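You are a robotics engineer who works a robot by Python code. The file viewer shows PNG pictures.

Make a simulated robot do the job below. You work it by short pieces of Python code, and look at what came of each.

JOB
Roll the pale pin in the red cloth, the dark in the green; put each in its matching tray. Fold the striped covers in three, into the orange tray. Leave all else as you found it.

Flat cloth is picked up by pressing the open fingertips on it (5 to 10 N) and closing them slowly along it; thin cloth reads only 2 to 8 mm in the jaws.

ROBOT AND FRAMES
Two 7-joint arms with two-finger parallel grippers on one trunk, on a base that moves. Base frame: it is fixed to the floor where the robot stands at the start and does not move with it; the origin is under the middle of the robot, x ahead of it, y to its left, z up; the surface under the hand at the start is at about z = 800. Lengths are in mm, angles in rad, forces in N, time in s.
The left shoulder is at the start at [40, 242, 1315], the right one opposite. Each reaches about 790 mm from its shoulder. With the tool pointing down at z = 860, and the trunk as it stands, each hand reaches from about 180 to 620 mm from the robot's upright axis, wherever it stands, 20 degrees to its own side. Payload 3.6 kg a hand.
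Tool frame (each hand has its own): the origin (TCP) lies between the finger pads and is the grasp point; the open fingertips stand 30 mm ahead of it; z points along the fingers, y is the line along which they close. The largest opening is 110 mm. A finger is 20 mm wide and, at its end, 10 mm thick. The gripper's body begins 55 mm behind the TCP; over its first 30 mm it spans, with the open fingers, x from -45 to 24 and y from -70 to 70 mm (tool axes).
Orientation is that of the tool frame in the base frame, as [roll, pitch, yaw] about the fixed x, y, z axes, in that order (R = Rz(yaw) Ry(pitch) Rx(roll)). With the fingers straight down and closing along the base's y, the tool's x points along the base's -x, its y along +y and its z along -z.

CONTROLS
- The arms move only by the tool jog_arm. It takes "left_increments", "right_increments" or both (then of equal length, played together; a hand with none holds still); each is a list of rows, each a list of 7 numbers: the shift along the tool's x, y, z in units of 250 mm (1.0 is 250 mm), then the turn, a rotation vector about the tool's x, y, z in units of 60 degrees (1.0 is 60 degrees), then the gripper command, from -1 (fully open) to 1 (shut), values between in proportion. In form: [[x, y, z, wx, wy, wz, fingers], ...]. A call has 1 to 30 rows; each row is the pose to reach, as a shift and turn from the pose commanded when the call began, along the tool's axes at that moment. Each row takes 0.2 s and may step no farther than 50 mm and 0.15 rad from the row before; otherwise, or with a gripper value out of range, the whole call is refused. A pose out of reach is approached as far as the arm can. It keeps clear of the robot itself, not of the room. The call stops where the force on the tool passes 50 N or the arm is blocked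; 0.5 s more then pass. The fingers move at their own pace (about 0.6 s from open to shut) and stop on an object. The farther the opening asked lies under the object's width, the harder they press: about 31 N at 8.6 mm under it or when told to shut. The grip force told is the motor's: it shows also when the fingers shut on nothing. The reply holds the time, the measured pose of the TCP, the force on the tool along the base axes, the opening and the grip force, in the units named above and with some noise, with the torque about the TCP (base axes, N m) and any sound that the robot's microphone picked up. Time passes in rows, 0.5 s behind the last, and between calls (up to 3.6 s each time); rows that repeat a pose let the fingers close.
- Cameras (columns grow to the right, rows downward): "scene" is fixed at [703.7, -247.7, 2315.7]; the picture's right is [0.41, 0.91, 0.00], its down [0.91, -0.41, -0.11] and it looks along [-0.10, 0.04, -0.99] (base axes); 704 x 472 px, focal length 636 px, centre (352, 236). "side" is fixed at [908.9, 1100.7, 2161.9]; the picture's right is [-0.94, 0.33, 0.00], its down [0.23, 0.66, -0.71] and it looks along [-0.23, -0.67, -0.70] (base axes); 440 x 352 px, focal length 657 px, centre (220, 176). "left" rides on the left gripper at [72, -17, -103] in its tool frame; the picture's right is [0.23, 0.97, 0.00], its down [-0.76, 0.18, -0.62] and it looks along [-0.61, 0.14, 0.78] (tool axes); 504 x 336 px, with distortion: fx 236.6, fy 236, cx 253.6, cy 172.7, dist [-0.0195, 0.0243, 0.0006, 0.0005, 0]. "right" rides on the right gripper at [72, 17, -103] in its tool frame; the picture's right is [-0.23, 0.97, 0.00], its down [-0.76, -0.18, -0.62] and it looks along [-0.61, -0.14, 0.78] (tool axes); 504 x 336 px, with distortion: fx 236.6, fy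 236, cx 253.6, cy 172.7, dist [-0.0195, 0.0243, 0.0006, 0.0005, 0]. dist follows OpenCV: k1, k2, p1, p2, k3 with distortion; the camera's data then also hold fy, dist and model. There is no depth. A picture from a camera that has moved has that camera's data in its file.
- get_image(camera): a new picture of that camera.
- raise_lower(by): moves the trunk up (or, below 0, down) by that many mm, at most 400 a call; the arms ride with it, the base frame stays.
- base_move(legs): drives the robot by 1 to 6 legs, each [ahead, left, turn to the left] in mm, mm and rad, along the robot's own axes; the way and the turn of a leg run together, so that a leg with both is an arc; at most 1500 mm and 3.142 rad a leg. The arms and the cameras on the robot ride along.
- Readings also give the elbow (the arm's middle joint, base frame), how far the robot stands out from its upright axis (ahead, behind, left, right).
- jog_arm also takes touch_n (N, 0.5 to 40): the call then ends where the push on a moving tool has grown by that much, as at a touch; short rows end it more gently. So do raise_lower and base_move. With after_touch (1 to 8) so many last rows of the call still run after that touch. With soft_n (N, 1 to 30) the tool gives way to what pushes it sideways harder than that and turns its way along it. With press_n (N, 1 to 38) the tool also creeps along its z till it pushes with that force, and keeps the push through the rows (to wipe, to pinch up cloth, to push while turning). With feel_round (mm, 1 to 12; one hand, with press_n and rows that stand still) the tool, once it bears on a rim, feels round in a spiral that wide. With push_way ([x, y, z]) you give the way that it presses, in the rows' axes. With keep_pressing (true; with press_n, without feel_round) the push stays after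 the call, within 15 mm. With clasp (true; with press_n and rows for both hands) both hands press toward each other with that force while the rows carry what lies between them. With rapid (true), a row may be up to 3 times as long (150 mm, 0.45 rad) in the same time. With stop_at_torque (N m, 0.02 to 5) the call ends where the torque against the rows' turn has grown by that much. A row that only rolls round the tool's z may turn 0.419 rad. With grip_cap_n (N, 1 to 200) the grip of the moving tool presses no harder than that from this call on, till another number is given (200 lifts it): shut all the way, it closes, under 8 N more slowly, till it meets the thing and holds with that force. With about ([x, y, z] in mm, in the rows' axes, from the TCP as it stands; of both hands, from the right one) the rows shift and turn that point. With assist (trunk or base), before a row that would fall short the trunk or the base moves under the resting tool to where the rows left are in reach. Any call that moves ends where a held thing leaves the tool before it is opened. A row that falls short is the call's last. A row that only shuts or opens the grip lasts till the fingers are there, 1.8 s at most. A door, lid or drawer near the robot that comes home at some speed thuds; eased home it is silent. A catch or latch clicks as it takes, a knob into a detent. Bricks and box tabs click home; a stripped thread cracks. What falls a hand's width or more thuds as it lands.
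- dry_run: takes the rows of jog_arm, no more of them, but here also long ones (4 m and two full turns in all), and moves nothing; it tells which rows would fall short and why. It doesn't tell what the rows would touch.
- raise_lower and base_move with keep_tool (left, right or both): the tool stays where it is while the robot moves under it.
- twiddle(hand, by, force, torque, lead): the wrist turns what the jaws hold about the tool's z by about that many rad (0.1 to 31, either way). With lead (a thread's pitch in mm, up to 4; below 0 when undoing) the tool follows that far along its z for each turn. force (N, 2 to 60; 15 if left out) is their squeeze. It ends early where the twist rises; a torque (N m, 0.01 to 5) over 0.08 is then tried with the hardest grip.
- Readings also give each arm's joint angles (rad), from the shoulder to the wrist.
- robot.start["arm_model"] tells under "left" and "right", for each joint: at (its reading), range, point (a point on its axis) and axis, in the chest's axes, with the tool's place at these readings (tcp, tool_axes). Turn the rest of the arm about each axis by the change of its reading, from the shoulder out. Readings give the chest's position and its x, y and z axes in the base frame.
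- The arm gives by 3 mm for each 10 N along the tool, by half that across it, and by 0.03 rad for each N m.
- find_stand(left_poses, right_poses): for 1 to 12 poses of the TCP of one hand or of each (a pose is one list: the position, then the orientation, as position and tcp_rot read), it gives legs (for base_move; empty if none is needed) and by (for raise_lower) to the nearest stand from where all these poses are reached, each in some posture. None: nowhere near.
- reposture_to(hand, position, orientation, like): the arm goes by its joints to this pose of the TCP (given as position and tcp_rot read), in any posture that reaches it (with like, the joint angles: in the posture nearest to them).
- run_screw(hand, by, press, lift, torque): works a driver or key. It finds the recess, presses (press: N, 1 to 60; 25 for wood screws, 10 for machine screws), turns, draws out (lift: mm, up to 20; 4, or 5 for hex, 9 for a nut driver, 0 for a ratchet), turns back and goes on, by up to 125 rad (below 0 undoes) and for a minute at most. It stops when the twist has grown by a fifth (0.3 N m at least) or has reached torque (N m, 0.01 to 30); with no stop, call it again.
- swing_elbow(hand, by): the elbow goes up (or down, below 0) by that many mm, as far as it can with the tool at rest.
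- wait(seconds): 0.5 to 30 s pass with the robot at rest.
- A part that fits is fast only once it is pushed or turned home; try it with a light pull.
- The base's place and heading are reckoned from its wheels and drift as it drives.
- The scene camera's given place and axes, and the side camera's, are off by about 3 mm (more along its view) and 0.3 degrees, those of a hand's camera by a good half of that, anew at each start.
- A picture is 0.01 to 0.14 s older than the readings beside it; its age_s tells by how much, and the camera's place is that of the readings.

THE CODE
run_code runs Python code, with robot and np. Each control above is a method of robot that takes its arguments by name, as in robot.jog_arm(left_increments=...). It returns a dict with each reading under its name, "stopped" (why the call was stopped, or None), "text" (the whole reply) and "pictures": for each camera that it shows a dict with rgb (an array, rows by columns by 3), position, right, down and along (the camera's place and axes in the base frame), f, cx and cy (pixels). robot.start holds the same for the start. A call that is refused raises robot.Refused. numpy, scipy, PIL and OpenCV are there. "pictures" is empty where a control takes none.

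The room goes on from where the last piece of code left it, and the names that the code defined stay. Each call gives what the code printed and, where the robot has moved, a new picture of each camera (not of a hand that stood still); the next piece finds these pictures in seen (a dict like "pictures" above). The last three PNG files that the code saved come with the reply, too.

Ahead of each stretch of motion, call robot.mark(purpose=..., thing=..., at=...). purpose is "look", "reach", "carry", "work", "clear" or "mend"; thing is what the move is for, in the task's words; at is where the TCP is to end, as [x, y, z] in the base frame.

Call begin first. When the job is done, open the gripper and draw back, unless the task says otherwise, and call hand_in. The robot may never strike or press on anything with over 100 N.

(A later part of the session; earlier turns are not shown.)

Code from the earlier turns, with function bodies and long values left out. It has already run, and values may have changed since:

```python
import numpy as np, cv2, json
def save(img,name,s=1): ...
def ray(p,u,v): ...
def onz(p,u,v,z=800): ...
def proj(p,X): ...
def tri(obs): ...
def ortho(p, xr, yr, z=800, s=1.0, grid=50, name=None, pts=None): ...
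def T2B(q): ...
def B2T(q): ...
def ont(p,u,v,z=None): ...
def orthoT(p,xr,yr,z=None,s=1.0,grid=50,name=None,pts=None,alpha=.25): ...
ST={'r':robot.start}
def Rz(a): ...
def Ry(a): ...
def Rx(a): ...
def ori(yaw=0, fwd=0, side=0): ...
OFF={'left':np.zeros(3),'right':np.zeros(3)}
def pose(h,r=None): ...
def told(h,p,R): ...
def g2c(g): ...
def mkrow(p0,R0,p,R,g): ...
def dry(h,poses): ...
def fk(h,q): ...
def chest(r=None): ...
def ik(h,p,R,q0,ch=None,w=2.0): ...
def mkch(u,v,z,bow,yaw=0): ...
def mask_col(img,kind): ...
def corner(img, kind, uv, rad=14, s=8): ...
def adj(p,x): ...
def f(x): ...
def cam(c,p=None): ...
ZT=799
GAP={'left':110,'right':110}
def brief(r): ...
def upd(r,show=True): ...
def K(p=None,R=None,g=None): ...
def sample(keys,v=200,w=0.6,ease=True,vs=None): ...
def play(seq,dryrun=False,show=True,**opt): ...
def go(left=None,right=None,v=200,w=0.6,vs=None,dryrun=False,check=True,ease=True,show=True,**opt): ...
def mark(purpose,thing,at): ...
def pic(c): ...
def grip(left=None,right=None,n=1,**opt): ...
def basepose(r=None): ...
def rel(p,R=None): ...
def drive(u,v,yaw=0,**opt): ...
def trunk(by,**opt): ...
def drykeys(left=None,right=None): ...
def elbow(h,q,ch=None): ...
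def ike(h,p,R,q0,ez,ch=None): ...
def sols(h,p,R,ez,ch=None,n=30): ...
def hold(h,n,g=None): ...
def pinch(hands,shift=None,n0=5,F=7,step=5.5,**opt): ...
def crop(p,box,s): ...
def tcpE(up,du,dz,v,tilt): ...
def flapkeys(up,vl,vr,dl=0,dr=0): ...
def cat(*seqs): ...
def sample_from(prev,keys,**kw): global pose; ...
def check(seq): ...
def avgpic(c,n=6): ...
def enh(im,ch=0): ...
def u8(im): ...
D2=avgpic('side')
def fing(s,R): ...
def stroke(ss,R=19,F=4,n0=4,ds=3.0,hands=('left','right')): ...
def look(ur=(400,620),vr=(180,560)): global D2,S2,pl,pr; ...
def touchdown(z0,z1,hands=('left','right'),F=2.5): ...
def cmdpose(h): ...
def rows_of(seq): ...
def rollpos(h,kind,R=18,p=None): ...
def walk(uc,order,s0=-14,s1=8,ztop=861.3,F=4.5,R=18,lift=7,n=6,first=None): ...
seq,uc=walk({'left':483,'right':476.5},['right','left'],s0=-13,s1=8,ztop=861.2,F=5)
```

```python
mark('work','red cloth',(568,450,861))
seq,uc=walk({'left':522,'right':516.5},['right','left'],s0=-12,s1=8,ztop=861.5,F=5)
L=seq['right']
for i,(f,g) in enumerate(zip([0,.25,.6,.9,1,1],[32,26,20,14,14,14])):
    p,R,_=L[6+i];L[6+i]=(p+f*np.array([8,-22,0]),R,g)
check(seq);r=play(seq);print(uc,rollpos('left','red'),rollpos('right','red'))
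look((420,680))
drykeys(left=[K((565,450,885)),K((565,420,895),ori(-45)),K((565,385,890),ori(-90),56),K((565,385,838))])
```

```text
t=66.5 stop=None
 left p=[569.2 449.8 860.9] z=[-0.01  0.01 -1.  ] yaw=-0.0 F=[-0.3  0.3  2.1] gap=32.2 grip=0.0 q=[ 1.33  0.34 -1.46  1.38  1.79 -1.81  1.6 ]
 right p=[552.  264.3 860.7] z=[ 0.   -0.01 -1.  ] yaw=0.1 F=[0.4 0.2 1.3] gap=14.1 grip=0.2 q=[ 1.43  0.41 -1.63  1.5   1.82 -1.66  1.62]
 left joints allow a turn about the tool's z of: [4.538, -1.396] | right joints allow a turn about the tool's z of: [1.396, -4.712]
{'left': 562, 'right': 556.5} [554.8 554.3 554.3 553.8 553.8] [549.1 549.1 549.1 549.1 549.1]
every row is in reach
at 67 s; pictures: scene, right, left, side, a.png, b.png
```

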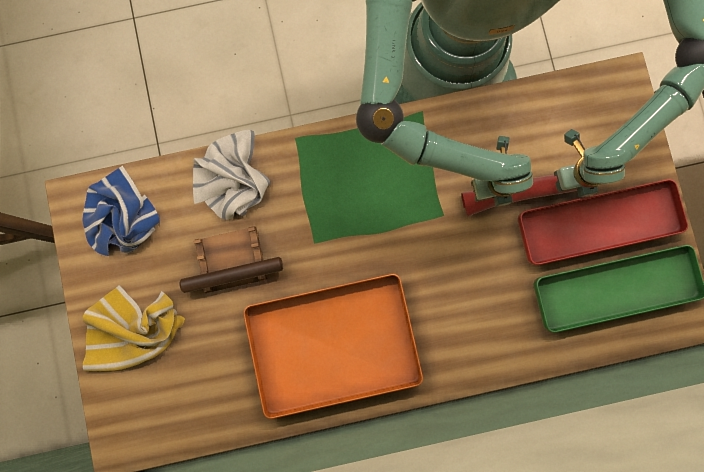

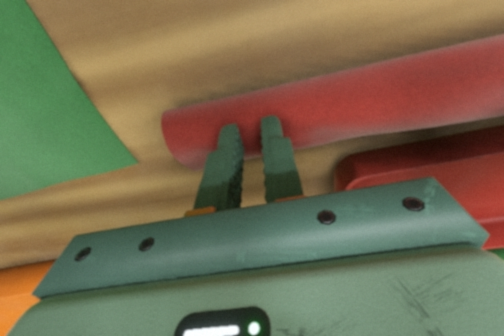

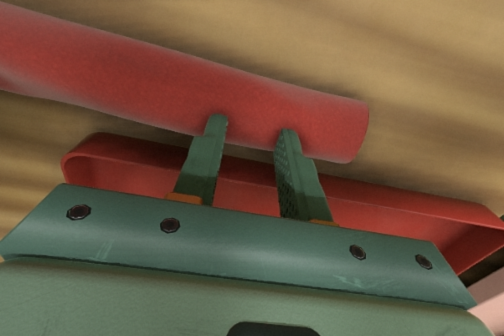

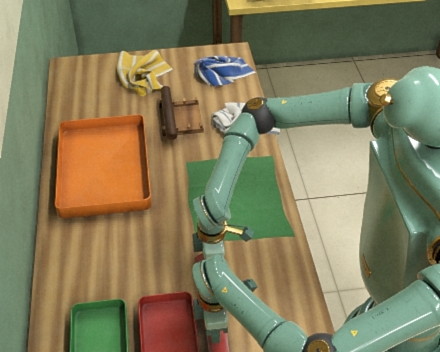

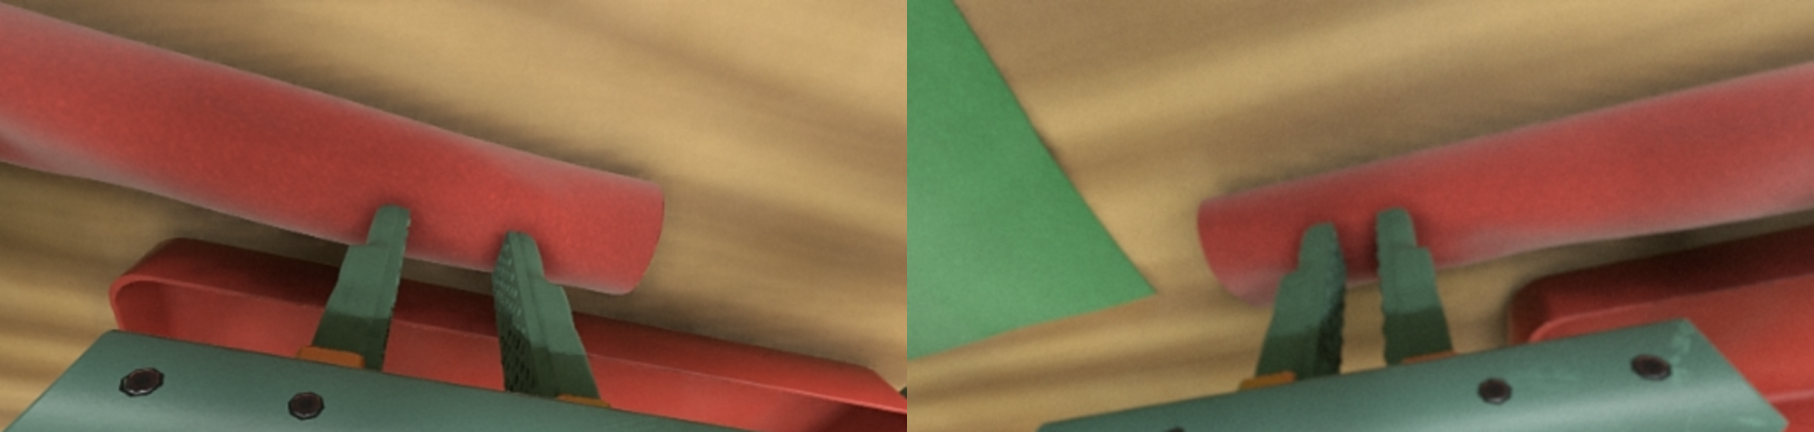

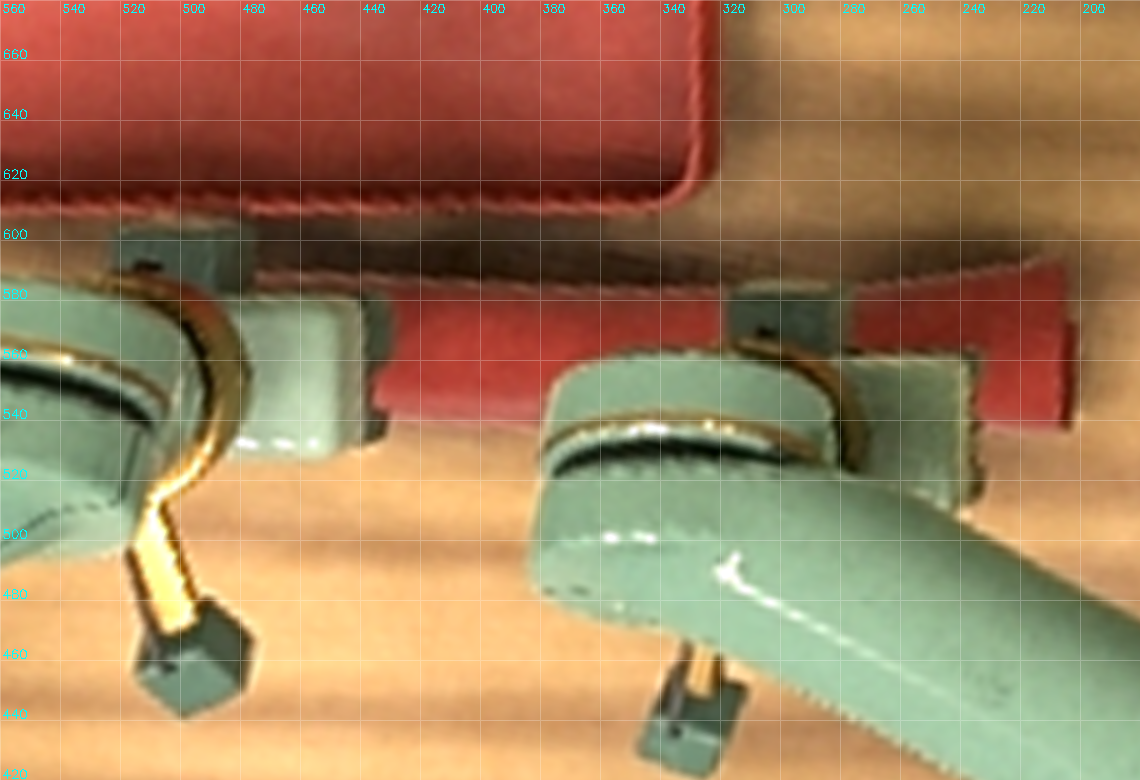

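```python
mark('reach','red roll',(558,388,836))
r=go(left=[K((568,450,880)),K((563,420,893),ori(-46),50),K((561,390,884),ori(-90),60),K((561,388,868),ori(-92),60)],v=130,w=.7)
pl=pic('left');save(orthoT(pl,(480,660),(260,480),z=816,s=4,grid=20),'a.png')
```

```text
t=69.9 stop=None
 left p=[561.7 387.4 868.1] z=[ 0.   -0.01 -1.  ] yaw=-92.1 F=[-0.5  0.3  0.3] gap=60.3 grip=0.0 q=[ 1.26  0.17 -1.32  1.31  1.73 -1.94  0.1 ]
 right p=[552.1 264.2 860.6] z=[ 0.   -0.01 -1.  ] yaw=0.1 F=[-0.   0.2  1.2] gap=14.1 grip=0.2 q=[ 1.44  0.41 -1.63  1.5   1.82 -1.66  1.62]
 left joints allow a turn about the tool's z of: [3.142, -2.967]
at 70 s; pictures: scene, left, side, a.png
```

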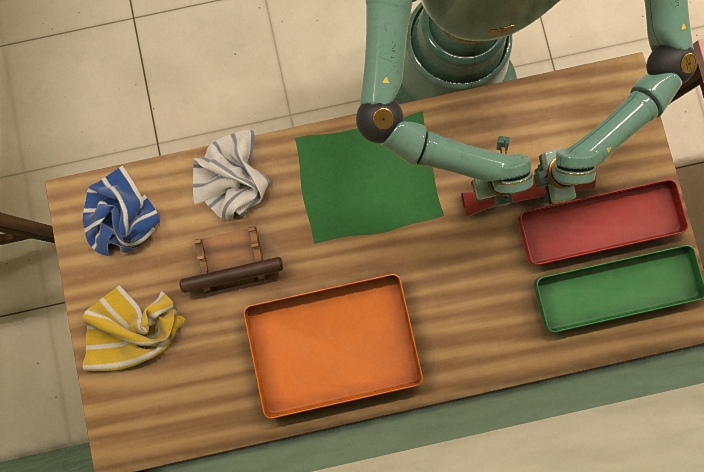

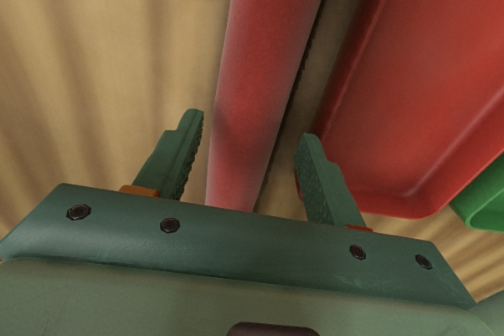

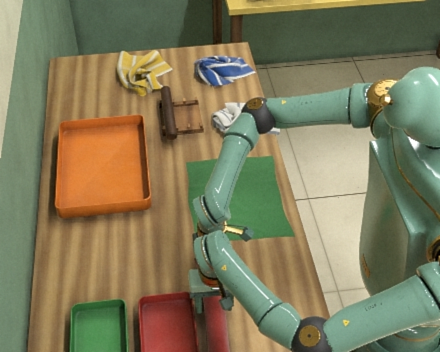

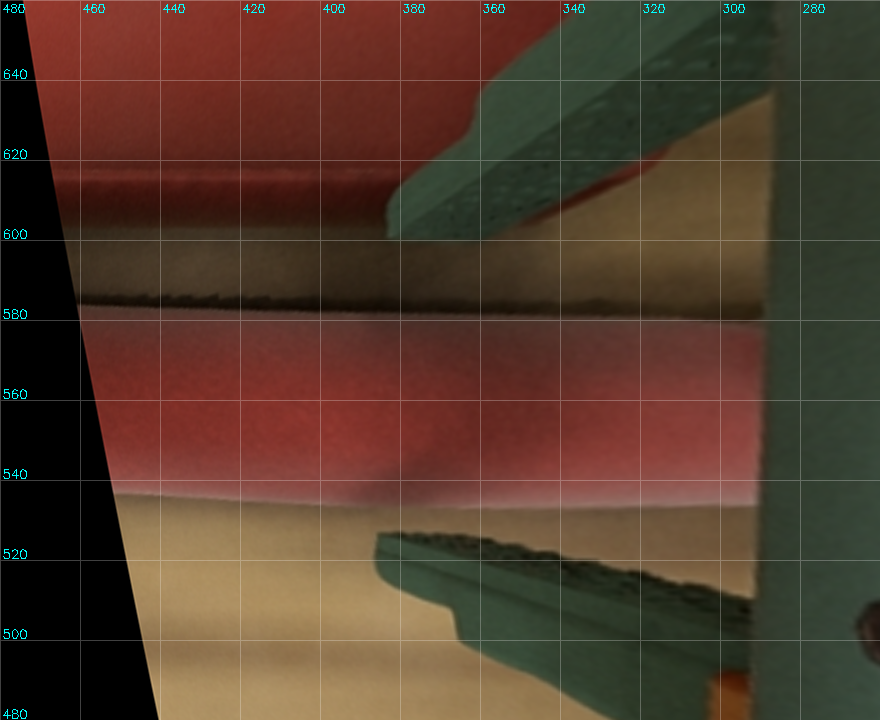

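```python
seq=sample({'left':[K((558,388,855)),K((558,388,838))]},v=70)
R=seq['left'][-1][1]
seq['left']+=[(np.array([557.,388,838]),R,48),(np.array([556.,388,838]),R,36),(np.array([556.,388,838]),R,18),(np.array([556.,388,838]),R,18)]
r=play(seq)
kl=[K((556,388,862)),K((575,410,892),ori(-91,3)),K((650,495,897),ori(-90,8)),K((698,537,885),ori(-90,10))]
kr=[K((550,258,885)),K((520,215,905),None,25),K((470,170,925),ori(25),45),K((440,140,935),ori(45),62)]
go(left=kl,right=kr,dryrun=True)
```

```text
t=71.7 stop=None
 left p=[556.  389.1 837.7] z=[ 0.01 -0.01 -1.  ] yaw=-91.6 F=[ 1.1 -0.5  1.7] gap=35.9 grip=30.8 q=[ 1.2   0.17 -1.34  1.29  1.64 -1.87  0.06]
 right p=[552.  264.2 860.6] z=[ 0.   -0.01 -1.  ] yaw=0.1 F=[-0.4  0.4  1.7] gap=14.1 grip=0.2 q=[ 1.44  0.41 -1.63  1.5   1.82 -1.66  1.62]
 left joints allow a turn about the tool's z of: [2.967, -2.967]
10 rows: every row is in reach
at 72 s; pictures: scene, left, side
```

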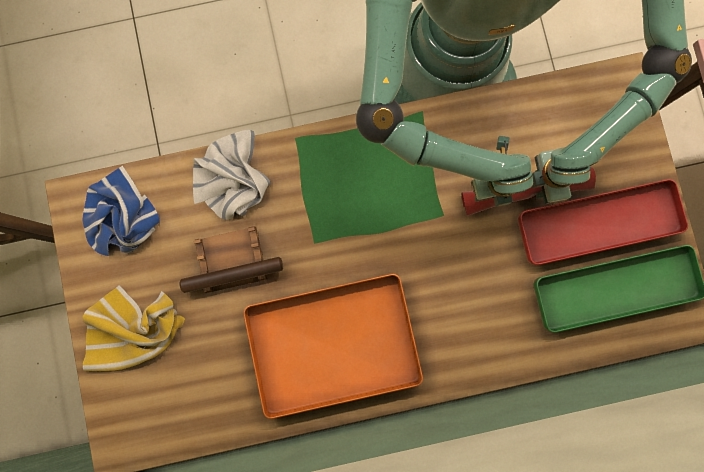

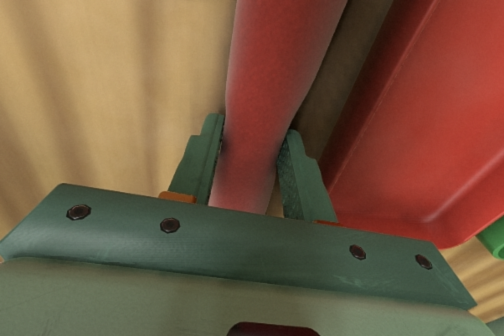

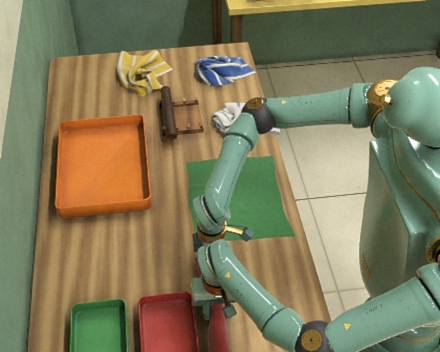

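```python
kl=[K((556,389,842)),K((558,392,880)),K((590,430,912),ori(-91,3)),K((660,505,912),ori(-90,8)),K((700,537,895),ori(-90,10))]
kr=[K((551,260,885)),K((545,225,925),None,20),K((540,160,935),ori(20),35),K((570,70,930),ori(55),50),K((600,10,920),ori(75),62)]
mark('carry','red roll',(672,537,840))
r=go(left=kl,right=kr,v=150)
pl=pic('left');S2=pic('scene');D2=pic('side')
save(orthoT(S2,(560,800),(300,730),z=850,s=3,grid=20),'b.png');save(u8(crop(D2,(110,255,260,352),8)*1.3),'c.png')
```

```text
t=75.3 stop=None
 left p=[701.1 536.5 894.6] z=[ 0.17  0.   -0.99] yaw=-90.1 F=[ 0.3  0.6 -1.1] gap=35.9 grip=31.0 q=[ 1.34  0.28 -1.16  0.89  1.54 -1.72 -0.5 ]
 right p=[598.9   9.  917.7] z=[-0.  0. -1.] yaw=74.8 F=[-0.   0.2 -0.1] gap=63.3 grip=0.1 q=[ 1.38  0.87 -1.33  1.37  1.95 -1.84 -0.24]
 left joints allow a turn about the tool's z of: [2.443, -3.491] | right joints allow a turn about the tool's z of: [3.316, -2.793]
at 76 s; pictures: scene, right, left, side, b.png, c.png
```

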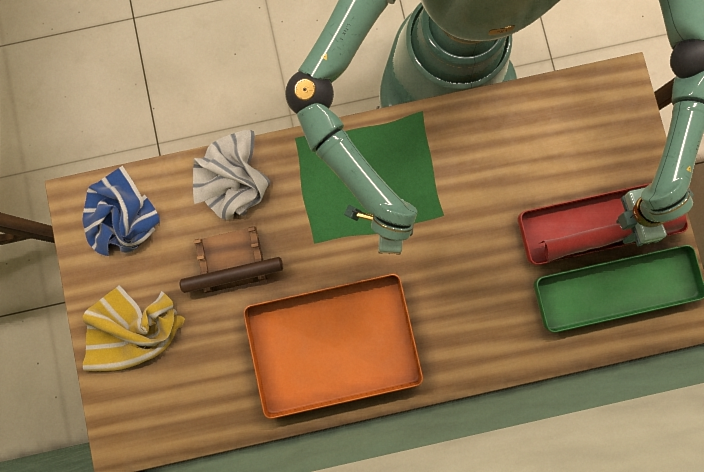

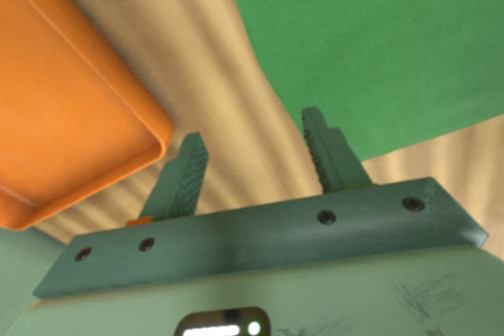

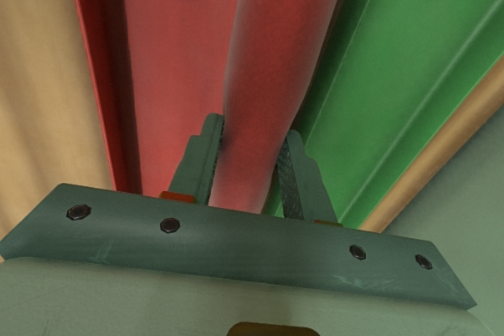

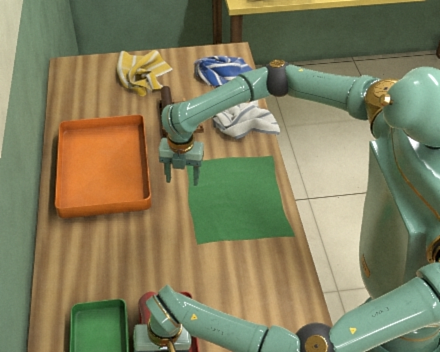

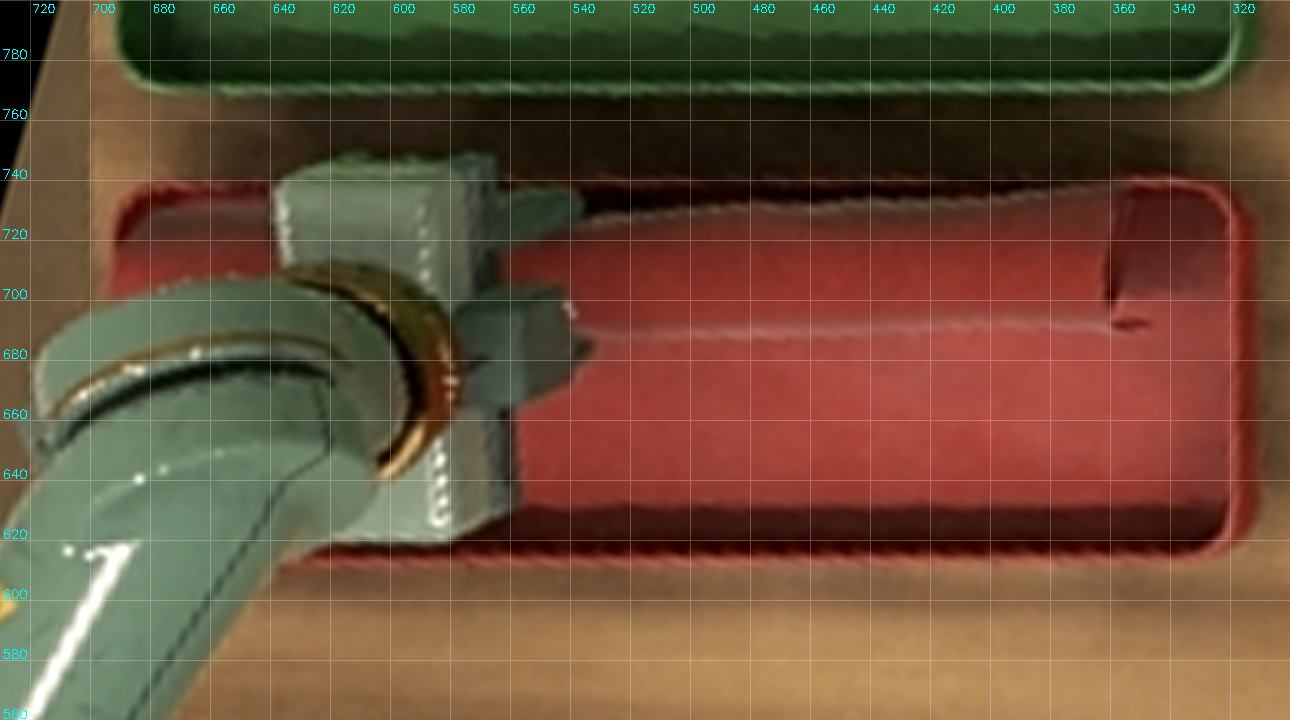

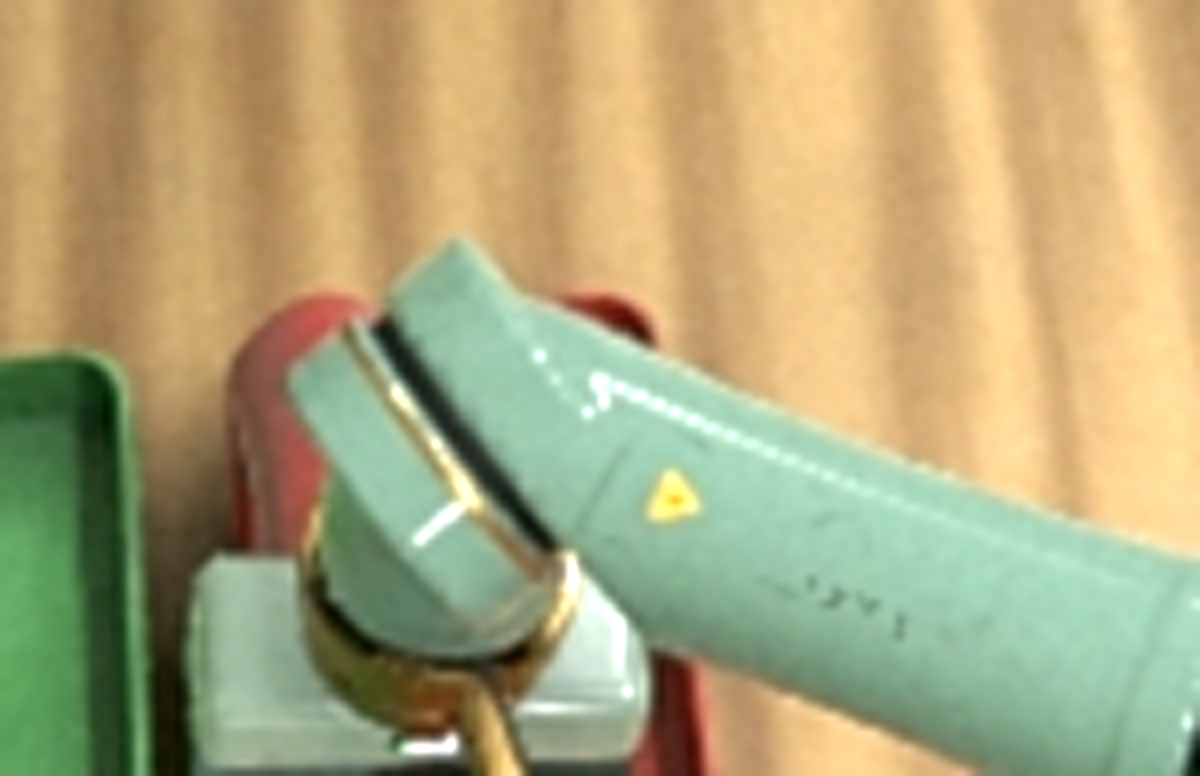

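```python
r=go(left=[K((698,535,878)),K((684,535,862)),K((672,535,849))],v=70,show=False)
r=go(left=[K((668,535,834))],v=18,touch_n=2.5,ease=False)
```

```text
t=78.7 stop=stopped in row 5 (left hand): the force on the tool changed by as much as was asked; the commanded pose now lies on the row's line, as far along as the tool got
 left p=[669.5 534.8 840.5] z=[ 0.17 -0.   -0.99] yaw=-90.1 F=[0.3 0.6 0.3] gap=35.9 grip=30.8 q=[ 1.22  0.34 -1.18  1.04  1.46 -1.64 -0.44]
 right p=[599.1   9.1 918.2] z=[-0.  0. -1.] yaw=74.7 F=[0.1 0.3 0.2] gap=63.3 grip=0.1 q=[ 1.38  0.87 -1.33  1.37  1.95 -1.84 -0.24]
 left joints allow a turn about the tool's z of: [2.443, -3.491] | stopped in row 5 (left hand): the force on the tool changed by as much as was asked; the commanded pose now lies on the row's line, as far along as the tool got
at 79 s; pictures: scene, left, side
```

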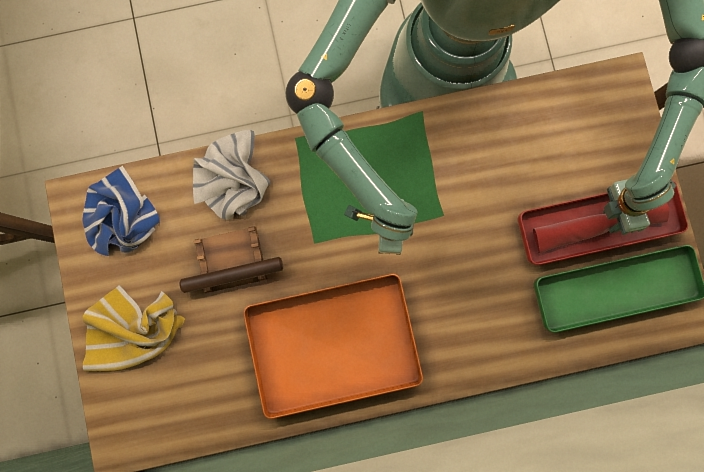

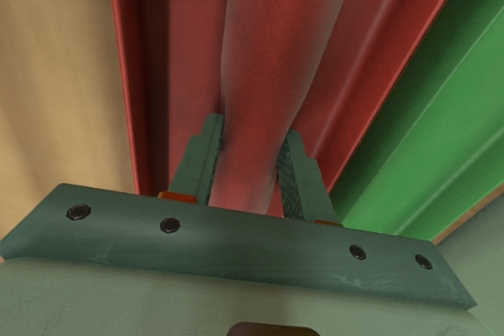

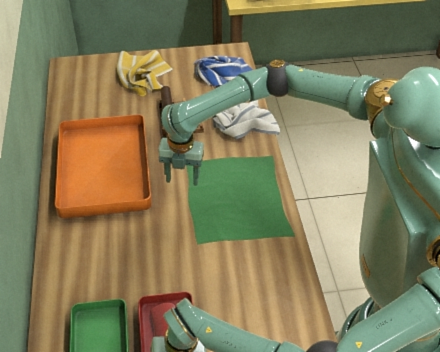

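```python
mark('clear','red roll',(345,580,910))
p,R=pose('left');pr_,Rr=pose('right')
s1={'left':[(p,R,36),(p,R,42),(p,R,50),(p-8*R[:,2],R,54)],'right':[(pr_,Rr,62)]*4}
s2=sample_from(s1,{'left':[K(p-50*R[:,2]),K((560,560,915),ori(-60,3),48),K((345,580,910),ori(0),40)],'right':[K(),K((606,4,915),ori(83)),K((610,-2,912),ori(90.8),60)]},v=220,w=.7)
seq=cat(s1,s2);check(seq);r=play(seq)
S2=avgpic('scene');D2=avgpic('side')
save(u8(orthoT(S2,(590,770),(300,730),z=816,s=4,grid=0)*1.3),'b.png');save(u8(crop(D2,(110,275,230,352),9)*1.3),'c.png')
```

```text
t=83.7 stop=None
 left p=[345.3 581.1 911.1] z=[-0.01 -0.   -1.  ] yaw=-0.2 F=[ 0.2 -0.1  0.3] gap=41.4 grip=0.1 q=[ 1.25  1.06 -1.49  2.49  1.79 -1.89  2.03]
 right p=[610.   -2.8 912.2] z=[ 0.  0. -1.] yaw=90.8 F=[ 0.4 -0.   0.1] gap=60.3 grip=0.1 q=[ 1.36  0.84 -1.28  1.29  1.92 -1.84 -0.59]
 left joints allow a turn about the tool's z of: [5.411, -0.873] | right joints allow a turn about the tool's z of: [3.665, -2.443]
at 84 s; pictures: scene, right, left, side, b.png, c.png
```

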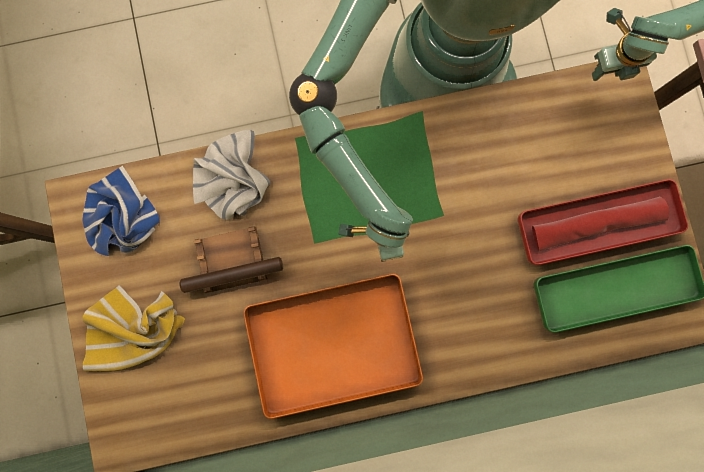

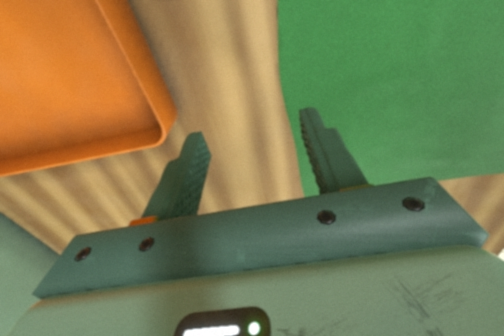

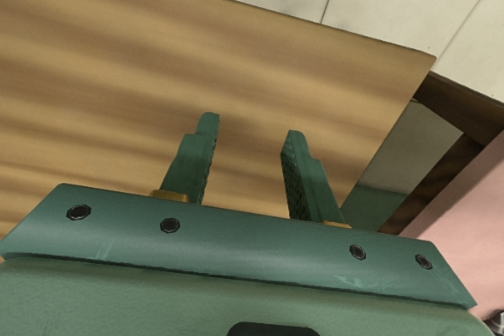

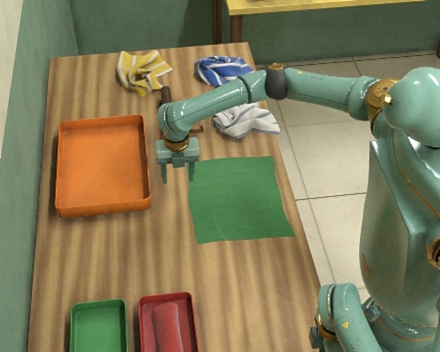

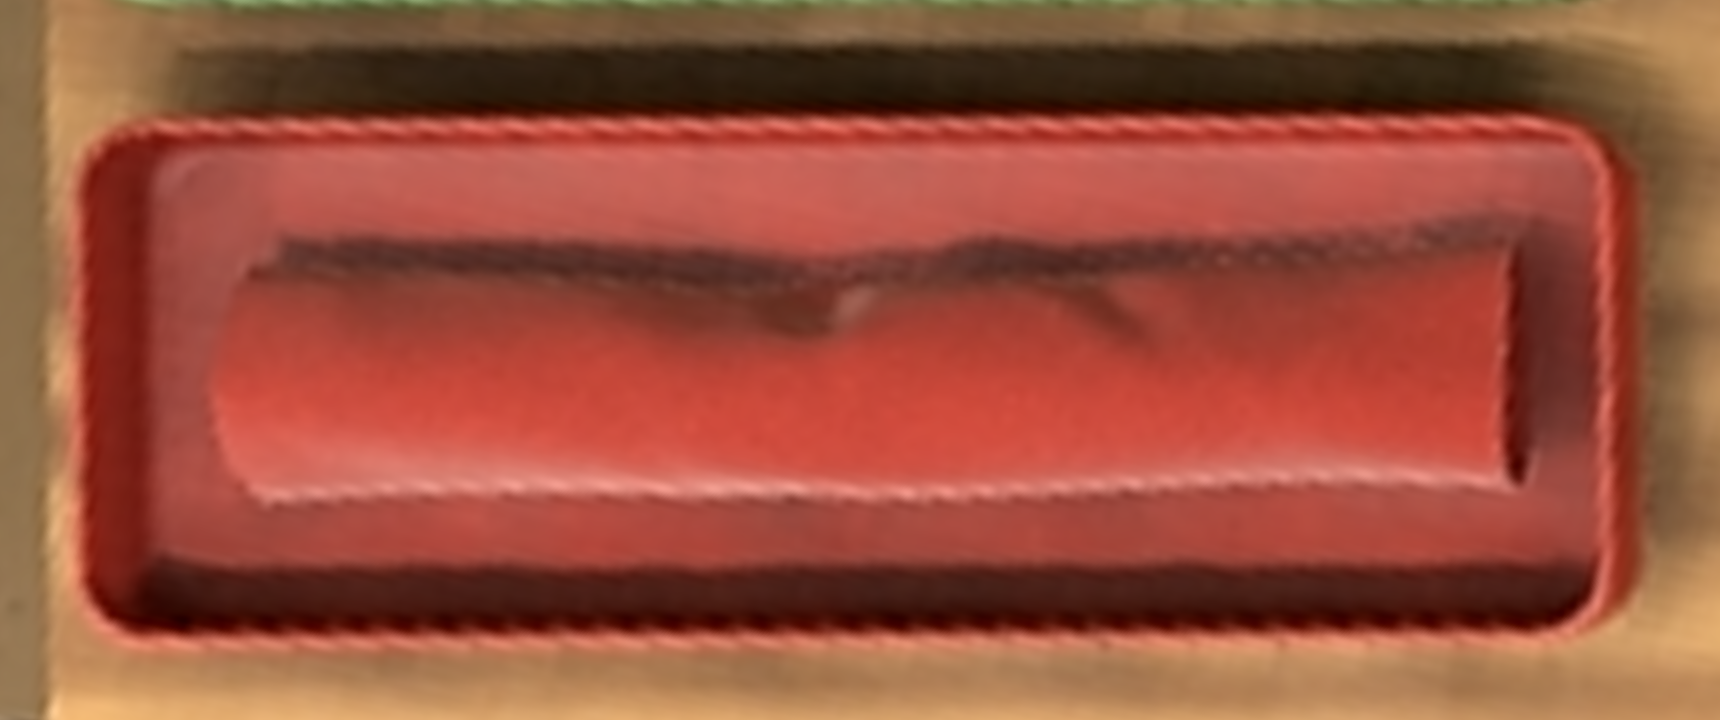

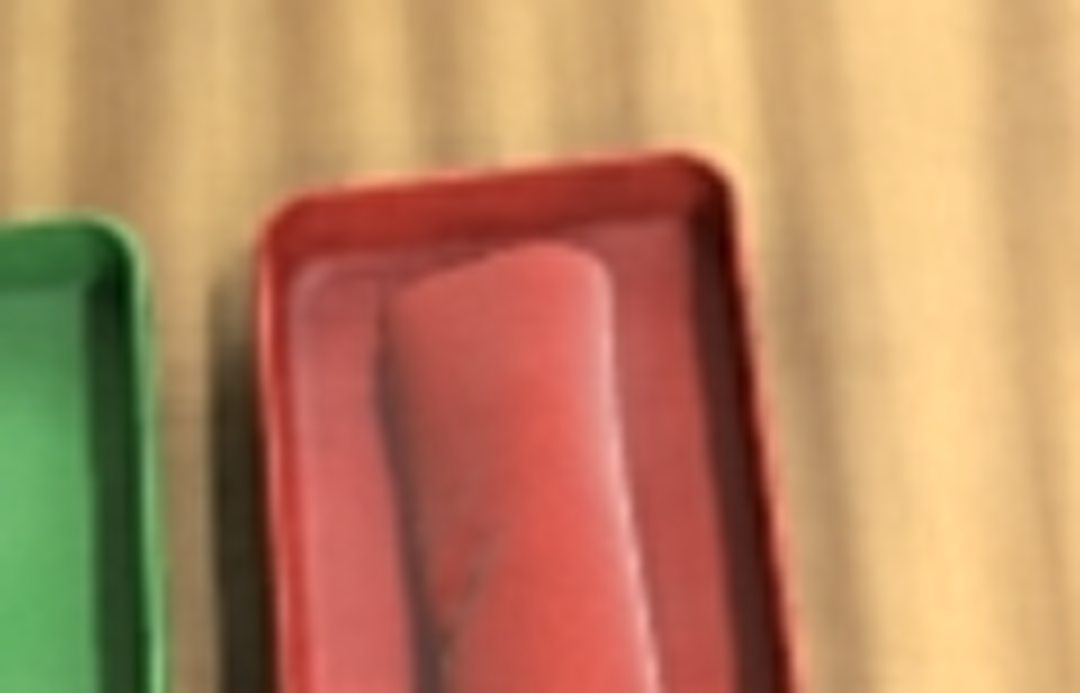

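```python
mark('reach','dark pin',(611,-366,853))
r=drive(46,2,0)
pl=pic('left');pr=pic('right');S2=pic('scene')
orthoT(pr,(540,700),(-500,-220),z=831,s=4,grid=20,name='b.png');
orthoT(pl,(260,520),(0,340),s=3,grid=20,name='a.png');
```

```text
t=86.6 stop=None
 left p=[343.8 219.4 911.1] z=[-0.01  0.   -1.  ] yaw=0.3 F=[0.1 0.5 0.1] gap=41.4 grip=0.1 q=[ 1.25  1.06 -1.49  2.49  1.79 -1.89  2.03]
 right p=[ 614.3 -360.7  911.8] z=[ 0.  0. -1.] yaw=91.4 F=[-0.2 -0.1  0.1] gap=60.3 grip=0.1 q=[ 1.36  0.84 -1.28  1.29  1.92 -1.85 -0.58]
base (array([45.61, -1.79,  0.  ]), np.float64(0.0072609801342528035)) [94.7, -20.4, 1196.4] [620.0, 280.0, 560.0, 520.0]
at 87 s; pictures: scene, right, left, side, b.png, a.png
```

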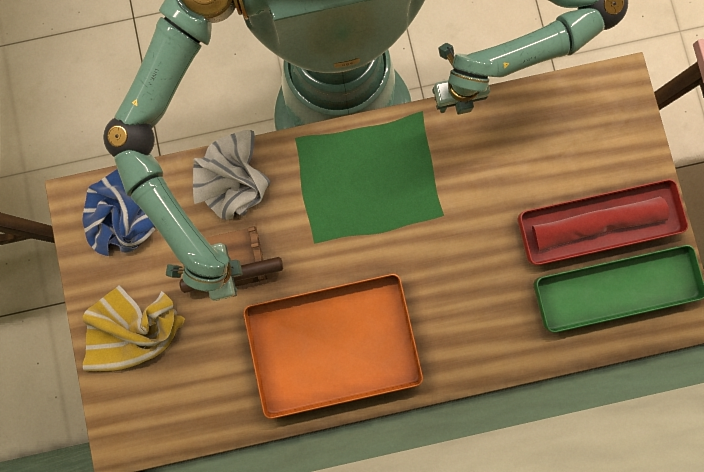

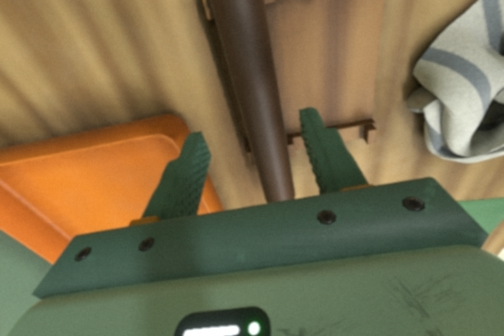

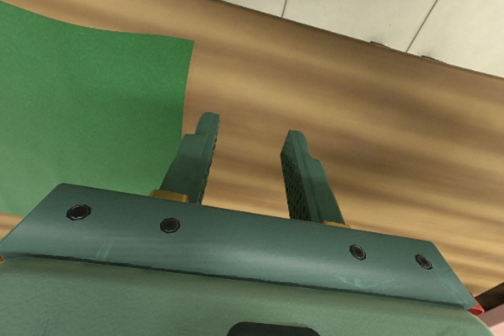

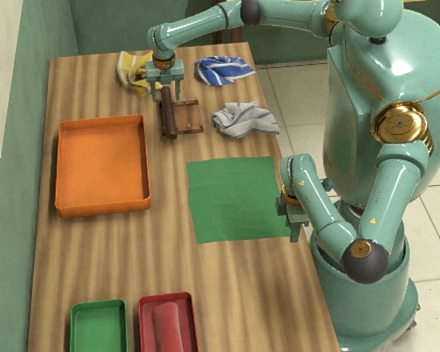

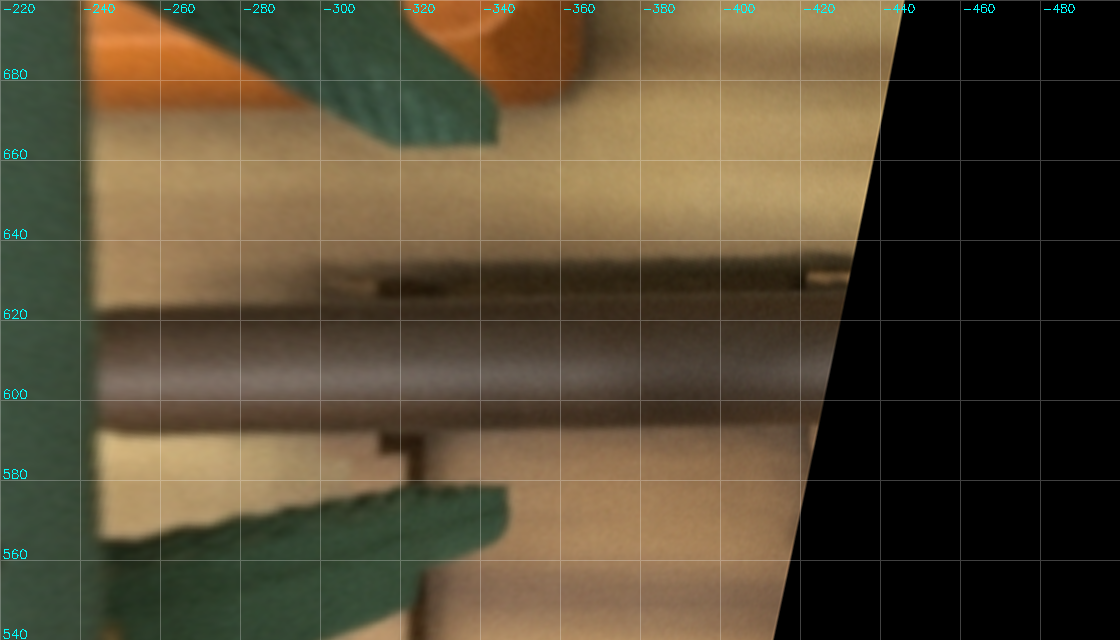

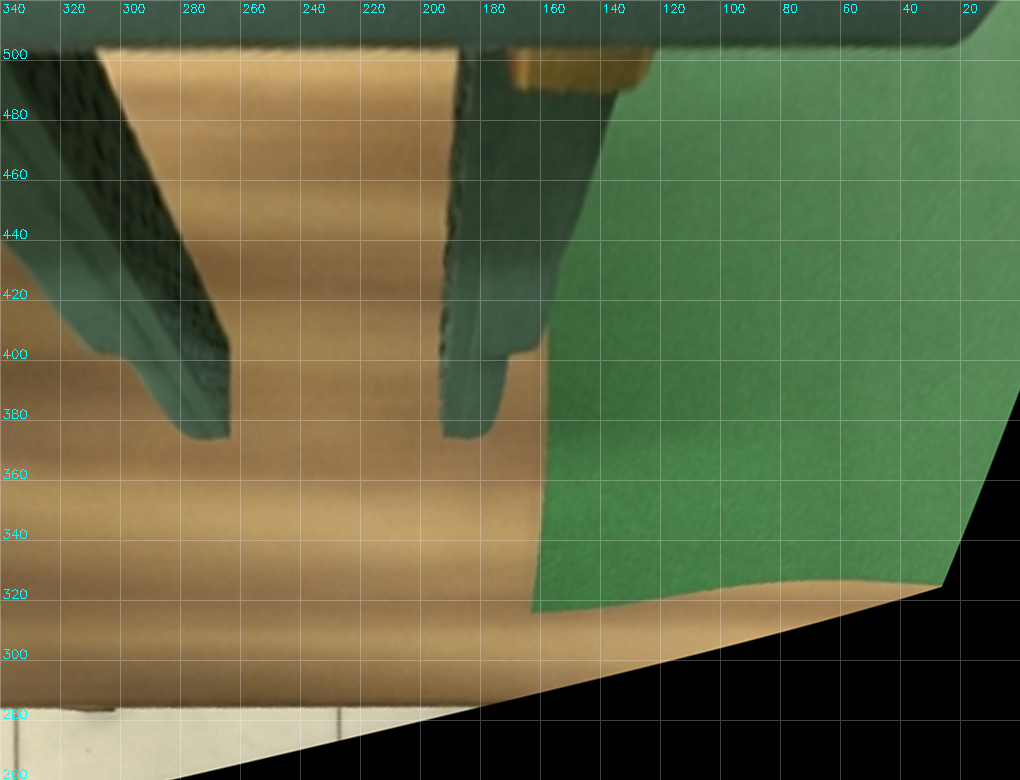

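```python
OFF['right']=np.array([-5.,1.5,0]);OFF['left']=np.array([0,2.,0])
seq=sample({'right':[K((612,-365,885),ori(91)),K((611.7,-366,853),ori(91),58)]},v=110)
seq['right'].append((seq['right'][-1][0],seq['right'][-1][1],18))
r=play(seq)
if r['right_finger_gap']>28:
    mark('carry','dark pin',(420,0,838))
    r=go(right=[K((610,-364,900)),K((560,-280,925),ori(90.5)),K((460,-80,910),ori(90)),K((421,-3,875)),K((420,0,848))],v=230)
    pr=pic('right');S2=pic('scene')
    a=orthoT(pr,(280,620),(-200,200),s=2.2,grid=20);d=orthoT(S2,(280,620),(-200,200),z=826,s=2.2,grid=20);save(np.hstack([a,d]),'a.png')
```

```text
t=88.3 stop=None
 left p=[343.7 217.8 911. ] z=[-0.01  0.   -1.  ] yaw=0.3 F=[0.4 0.4 0. ] gap=41.4 grip=0.1 q=[ 1.25  1.06 -1.49  2.49  1.79 -1.89  2.03]
 right p=[ 611.  -365.6  853.2] z=[-0.  0. -1.] yaw=91.0 F=[0.1 0.3 0. ] gap=32.9 grip=31.4 q=[ 1.24  0.81 -1.27  1.22  1.81 -1.7  -0.68]
 right joints allow a turn about the tool's z of: [3.665, -2.269]
t=91.7 stop=None
 left p=[343.8 217.9 911. ] z=[-0.01  0.   -1.  ] yaw=0.3 F=[0.3 0.3 0.3] gap=41.4 grip=0.2 q=[ 1.25  1.06 -1.49  2.49  1.79 -1.89  2.03]
 right p=[420.    0.1 846.1] z=[ 0. -0. -1.] yaw=89.9 F=[ 0.1  0.1 -1.2] gap=32.9 grip=31.0 q=[ 1.3   0.24 -1.65  1.82  1.71 -1.83  0.62]
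 right joints allow a turn about the tool's z of: [2.443, -3.665]
at 92 s; pictures: scene, right, side, a.png
```

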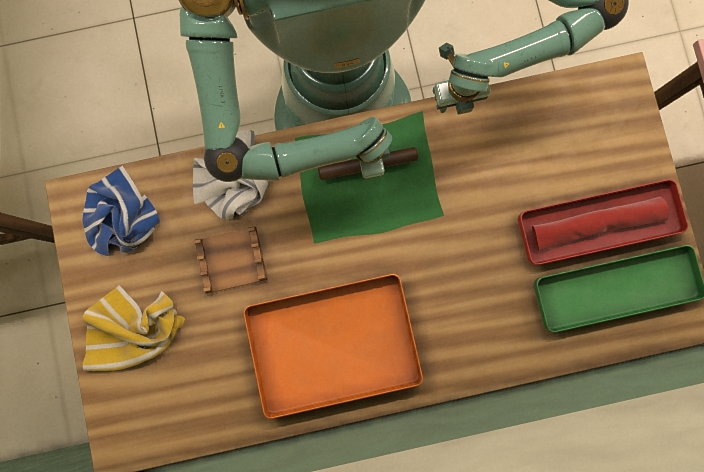

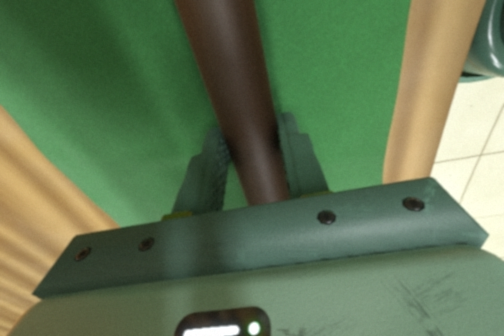

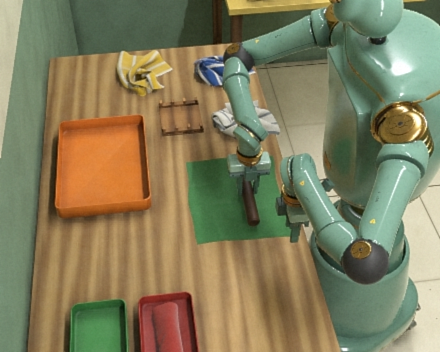

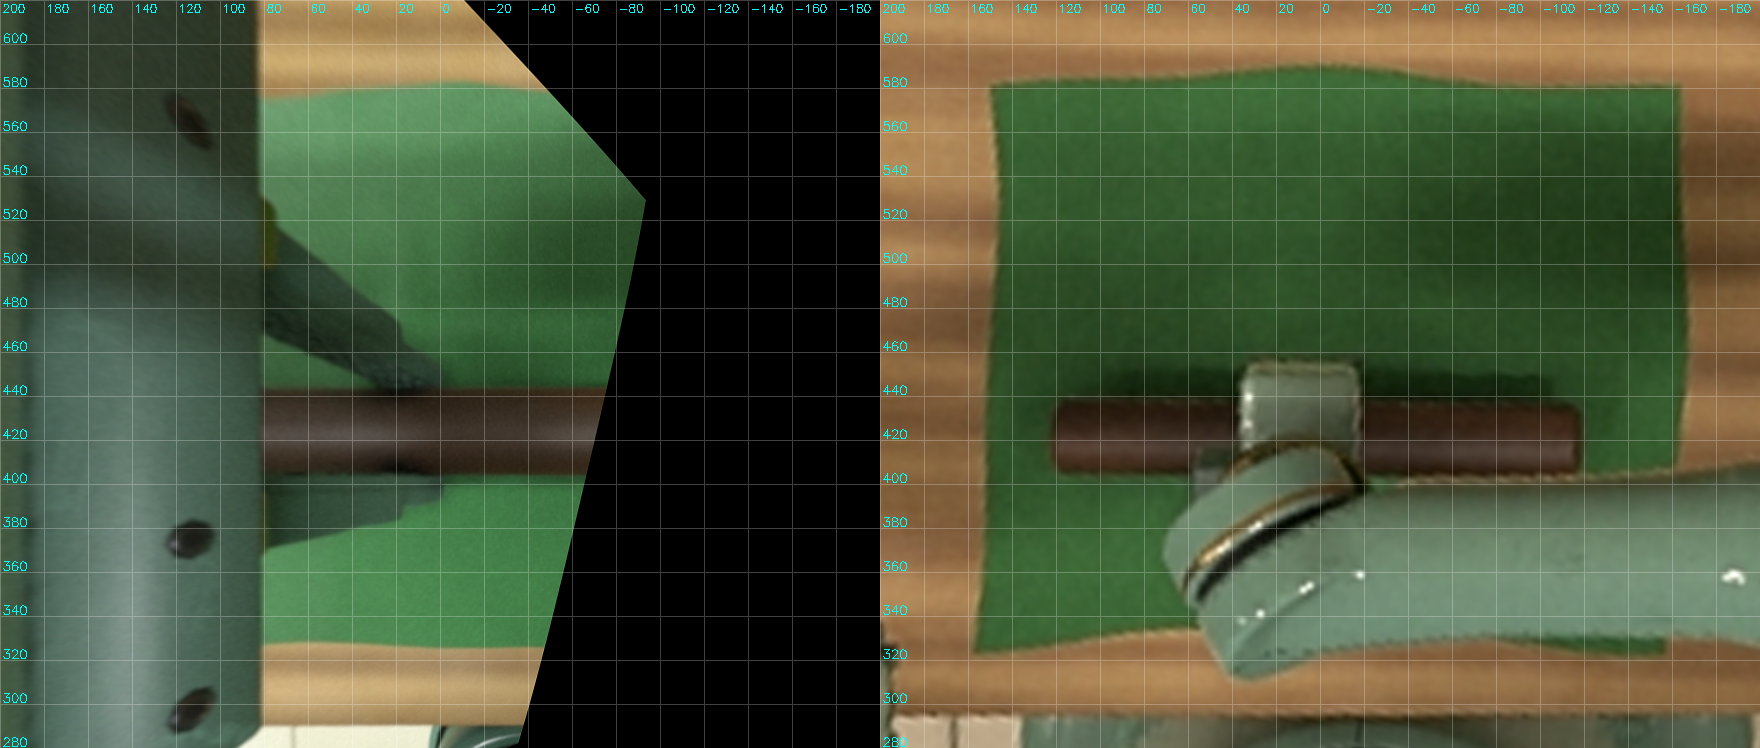

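```python
r=go(right=[K((420,-5,842)),K((420,-5.5,832))],v=20,touch_n=3,ease=False)
p,R=pose('right');pl_,Rl=pose('left')
s1={'right':[(p,R,34),(p,R,44),(p+[0,0,2],R,56)],'left':[(pl_,Rl,40)]*3}
s2=sample_from(s1,{'right':[K(p+[0,0,42]),K((375,-70,890),ori(45),46),K((326,-108,868),ori(3),38),K((324,-109,842),ori(0),38)],'left':[K((342,210,908)),K((336,160,895),ori(0)),K((331,106,866),None,38),K((330.5,101,842))]},v=170,w=.7)
seq=cat(s1,s2);check(seq);mark('reach','green cloth',(324,-109,829));r=play(seq)
pl=pic('left');pr=pic('right');S2=pic('scene')
a=orthoT(pl,(280,480),(0,200),s=3,grid=20);b=orthoT(pr,(280,480),(-200,0),s=3,grid=20);save(np.hstack([a,b]),'a.png');orthoT(S2,(280,620),(-200,200),z=816,s=2.2,grid=20,name='b.png');
```

```text
t=93.2 stop=stopped in row 5 (right hand): the force on the tool changed by as much as was asked; the commanded pose now lies on the row's line, as far along as the tool got
 left p=[343.6 217.8 911. ] z=[-0.01  0.   -1.  ] yaw=0.3 F=[0.4 0.7 0.2] gap=41.4 grip=0.2 q=[ 1.25  1.06 -1.49  2.49  1.79 -1.89  2.03]
 right p=[421.   -4.7 838.6] z=[ 0. -0. -1.] yaw=89.9 F=[ 0.3  0.3 -1. ] gap=32.9 grip=31.2 q=[ 1.28  0.25 -1.65  1.82  1.68 -1.81  0.6 ]
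 right joints allow a turn about the tool's z of: [2.443, -3.665] | stopped in row 5 (right hand): the force on the tool changed by as much as was asked; the commanded pose now lies on the row's line, as far along as the tool got
t=97.1 stop=None
 left p=[329.7 100.7 842.1] z=[ 0. -0. -1.] yaw=0.2 F=[-0.1  0.3  0. ] gap=38.5 grip=0.1 q=[ 1.13  0.59 -1.64  2.29  1.58 -1.94  2.34]
 right p=[ 323.6 -110.5  841.8] z=[ 0. -0. -1.] yaw=0.1 F=[0.1 0.1 0.5] gap=39.6 grip=0.0 q=[ 1.35  0.58 -1.89  2.34  1.52 -1.72  2.38]
 left joints allow a turn about the tool's z of: [5.236, -0.524] | right joints allow a turn about the tool's z of: [0.524, -5.411]
at 97 s; pictures: scene, right, left, side, a.png, b.png
```

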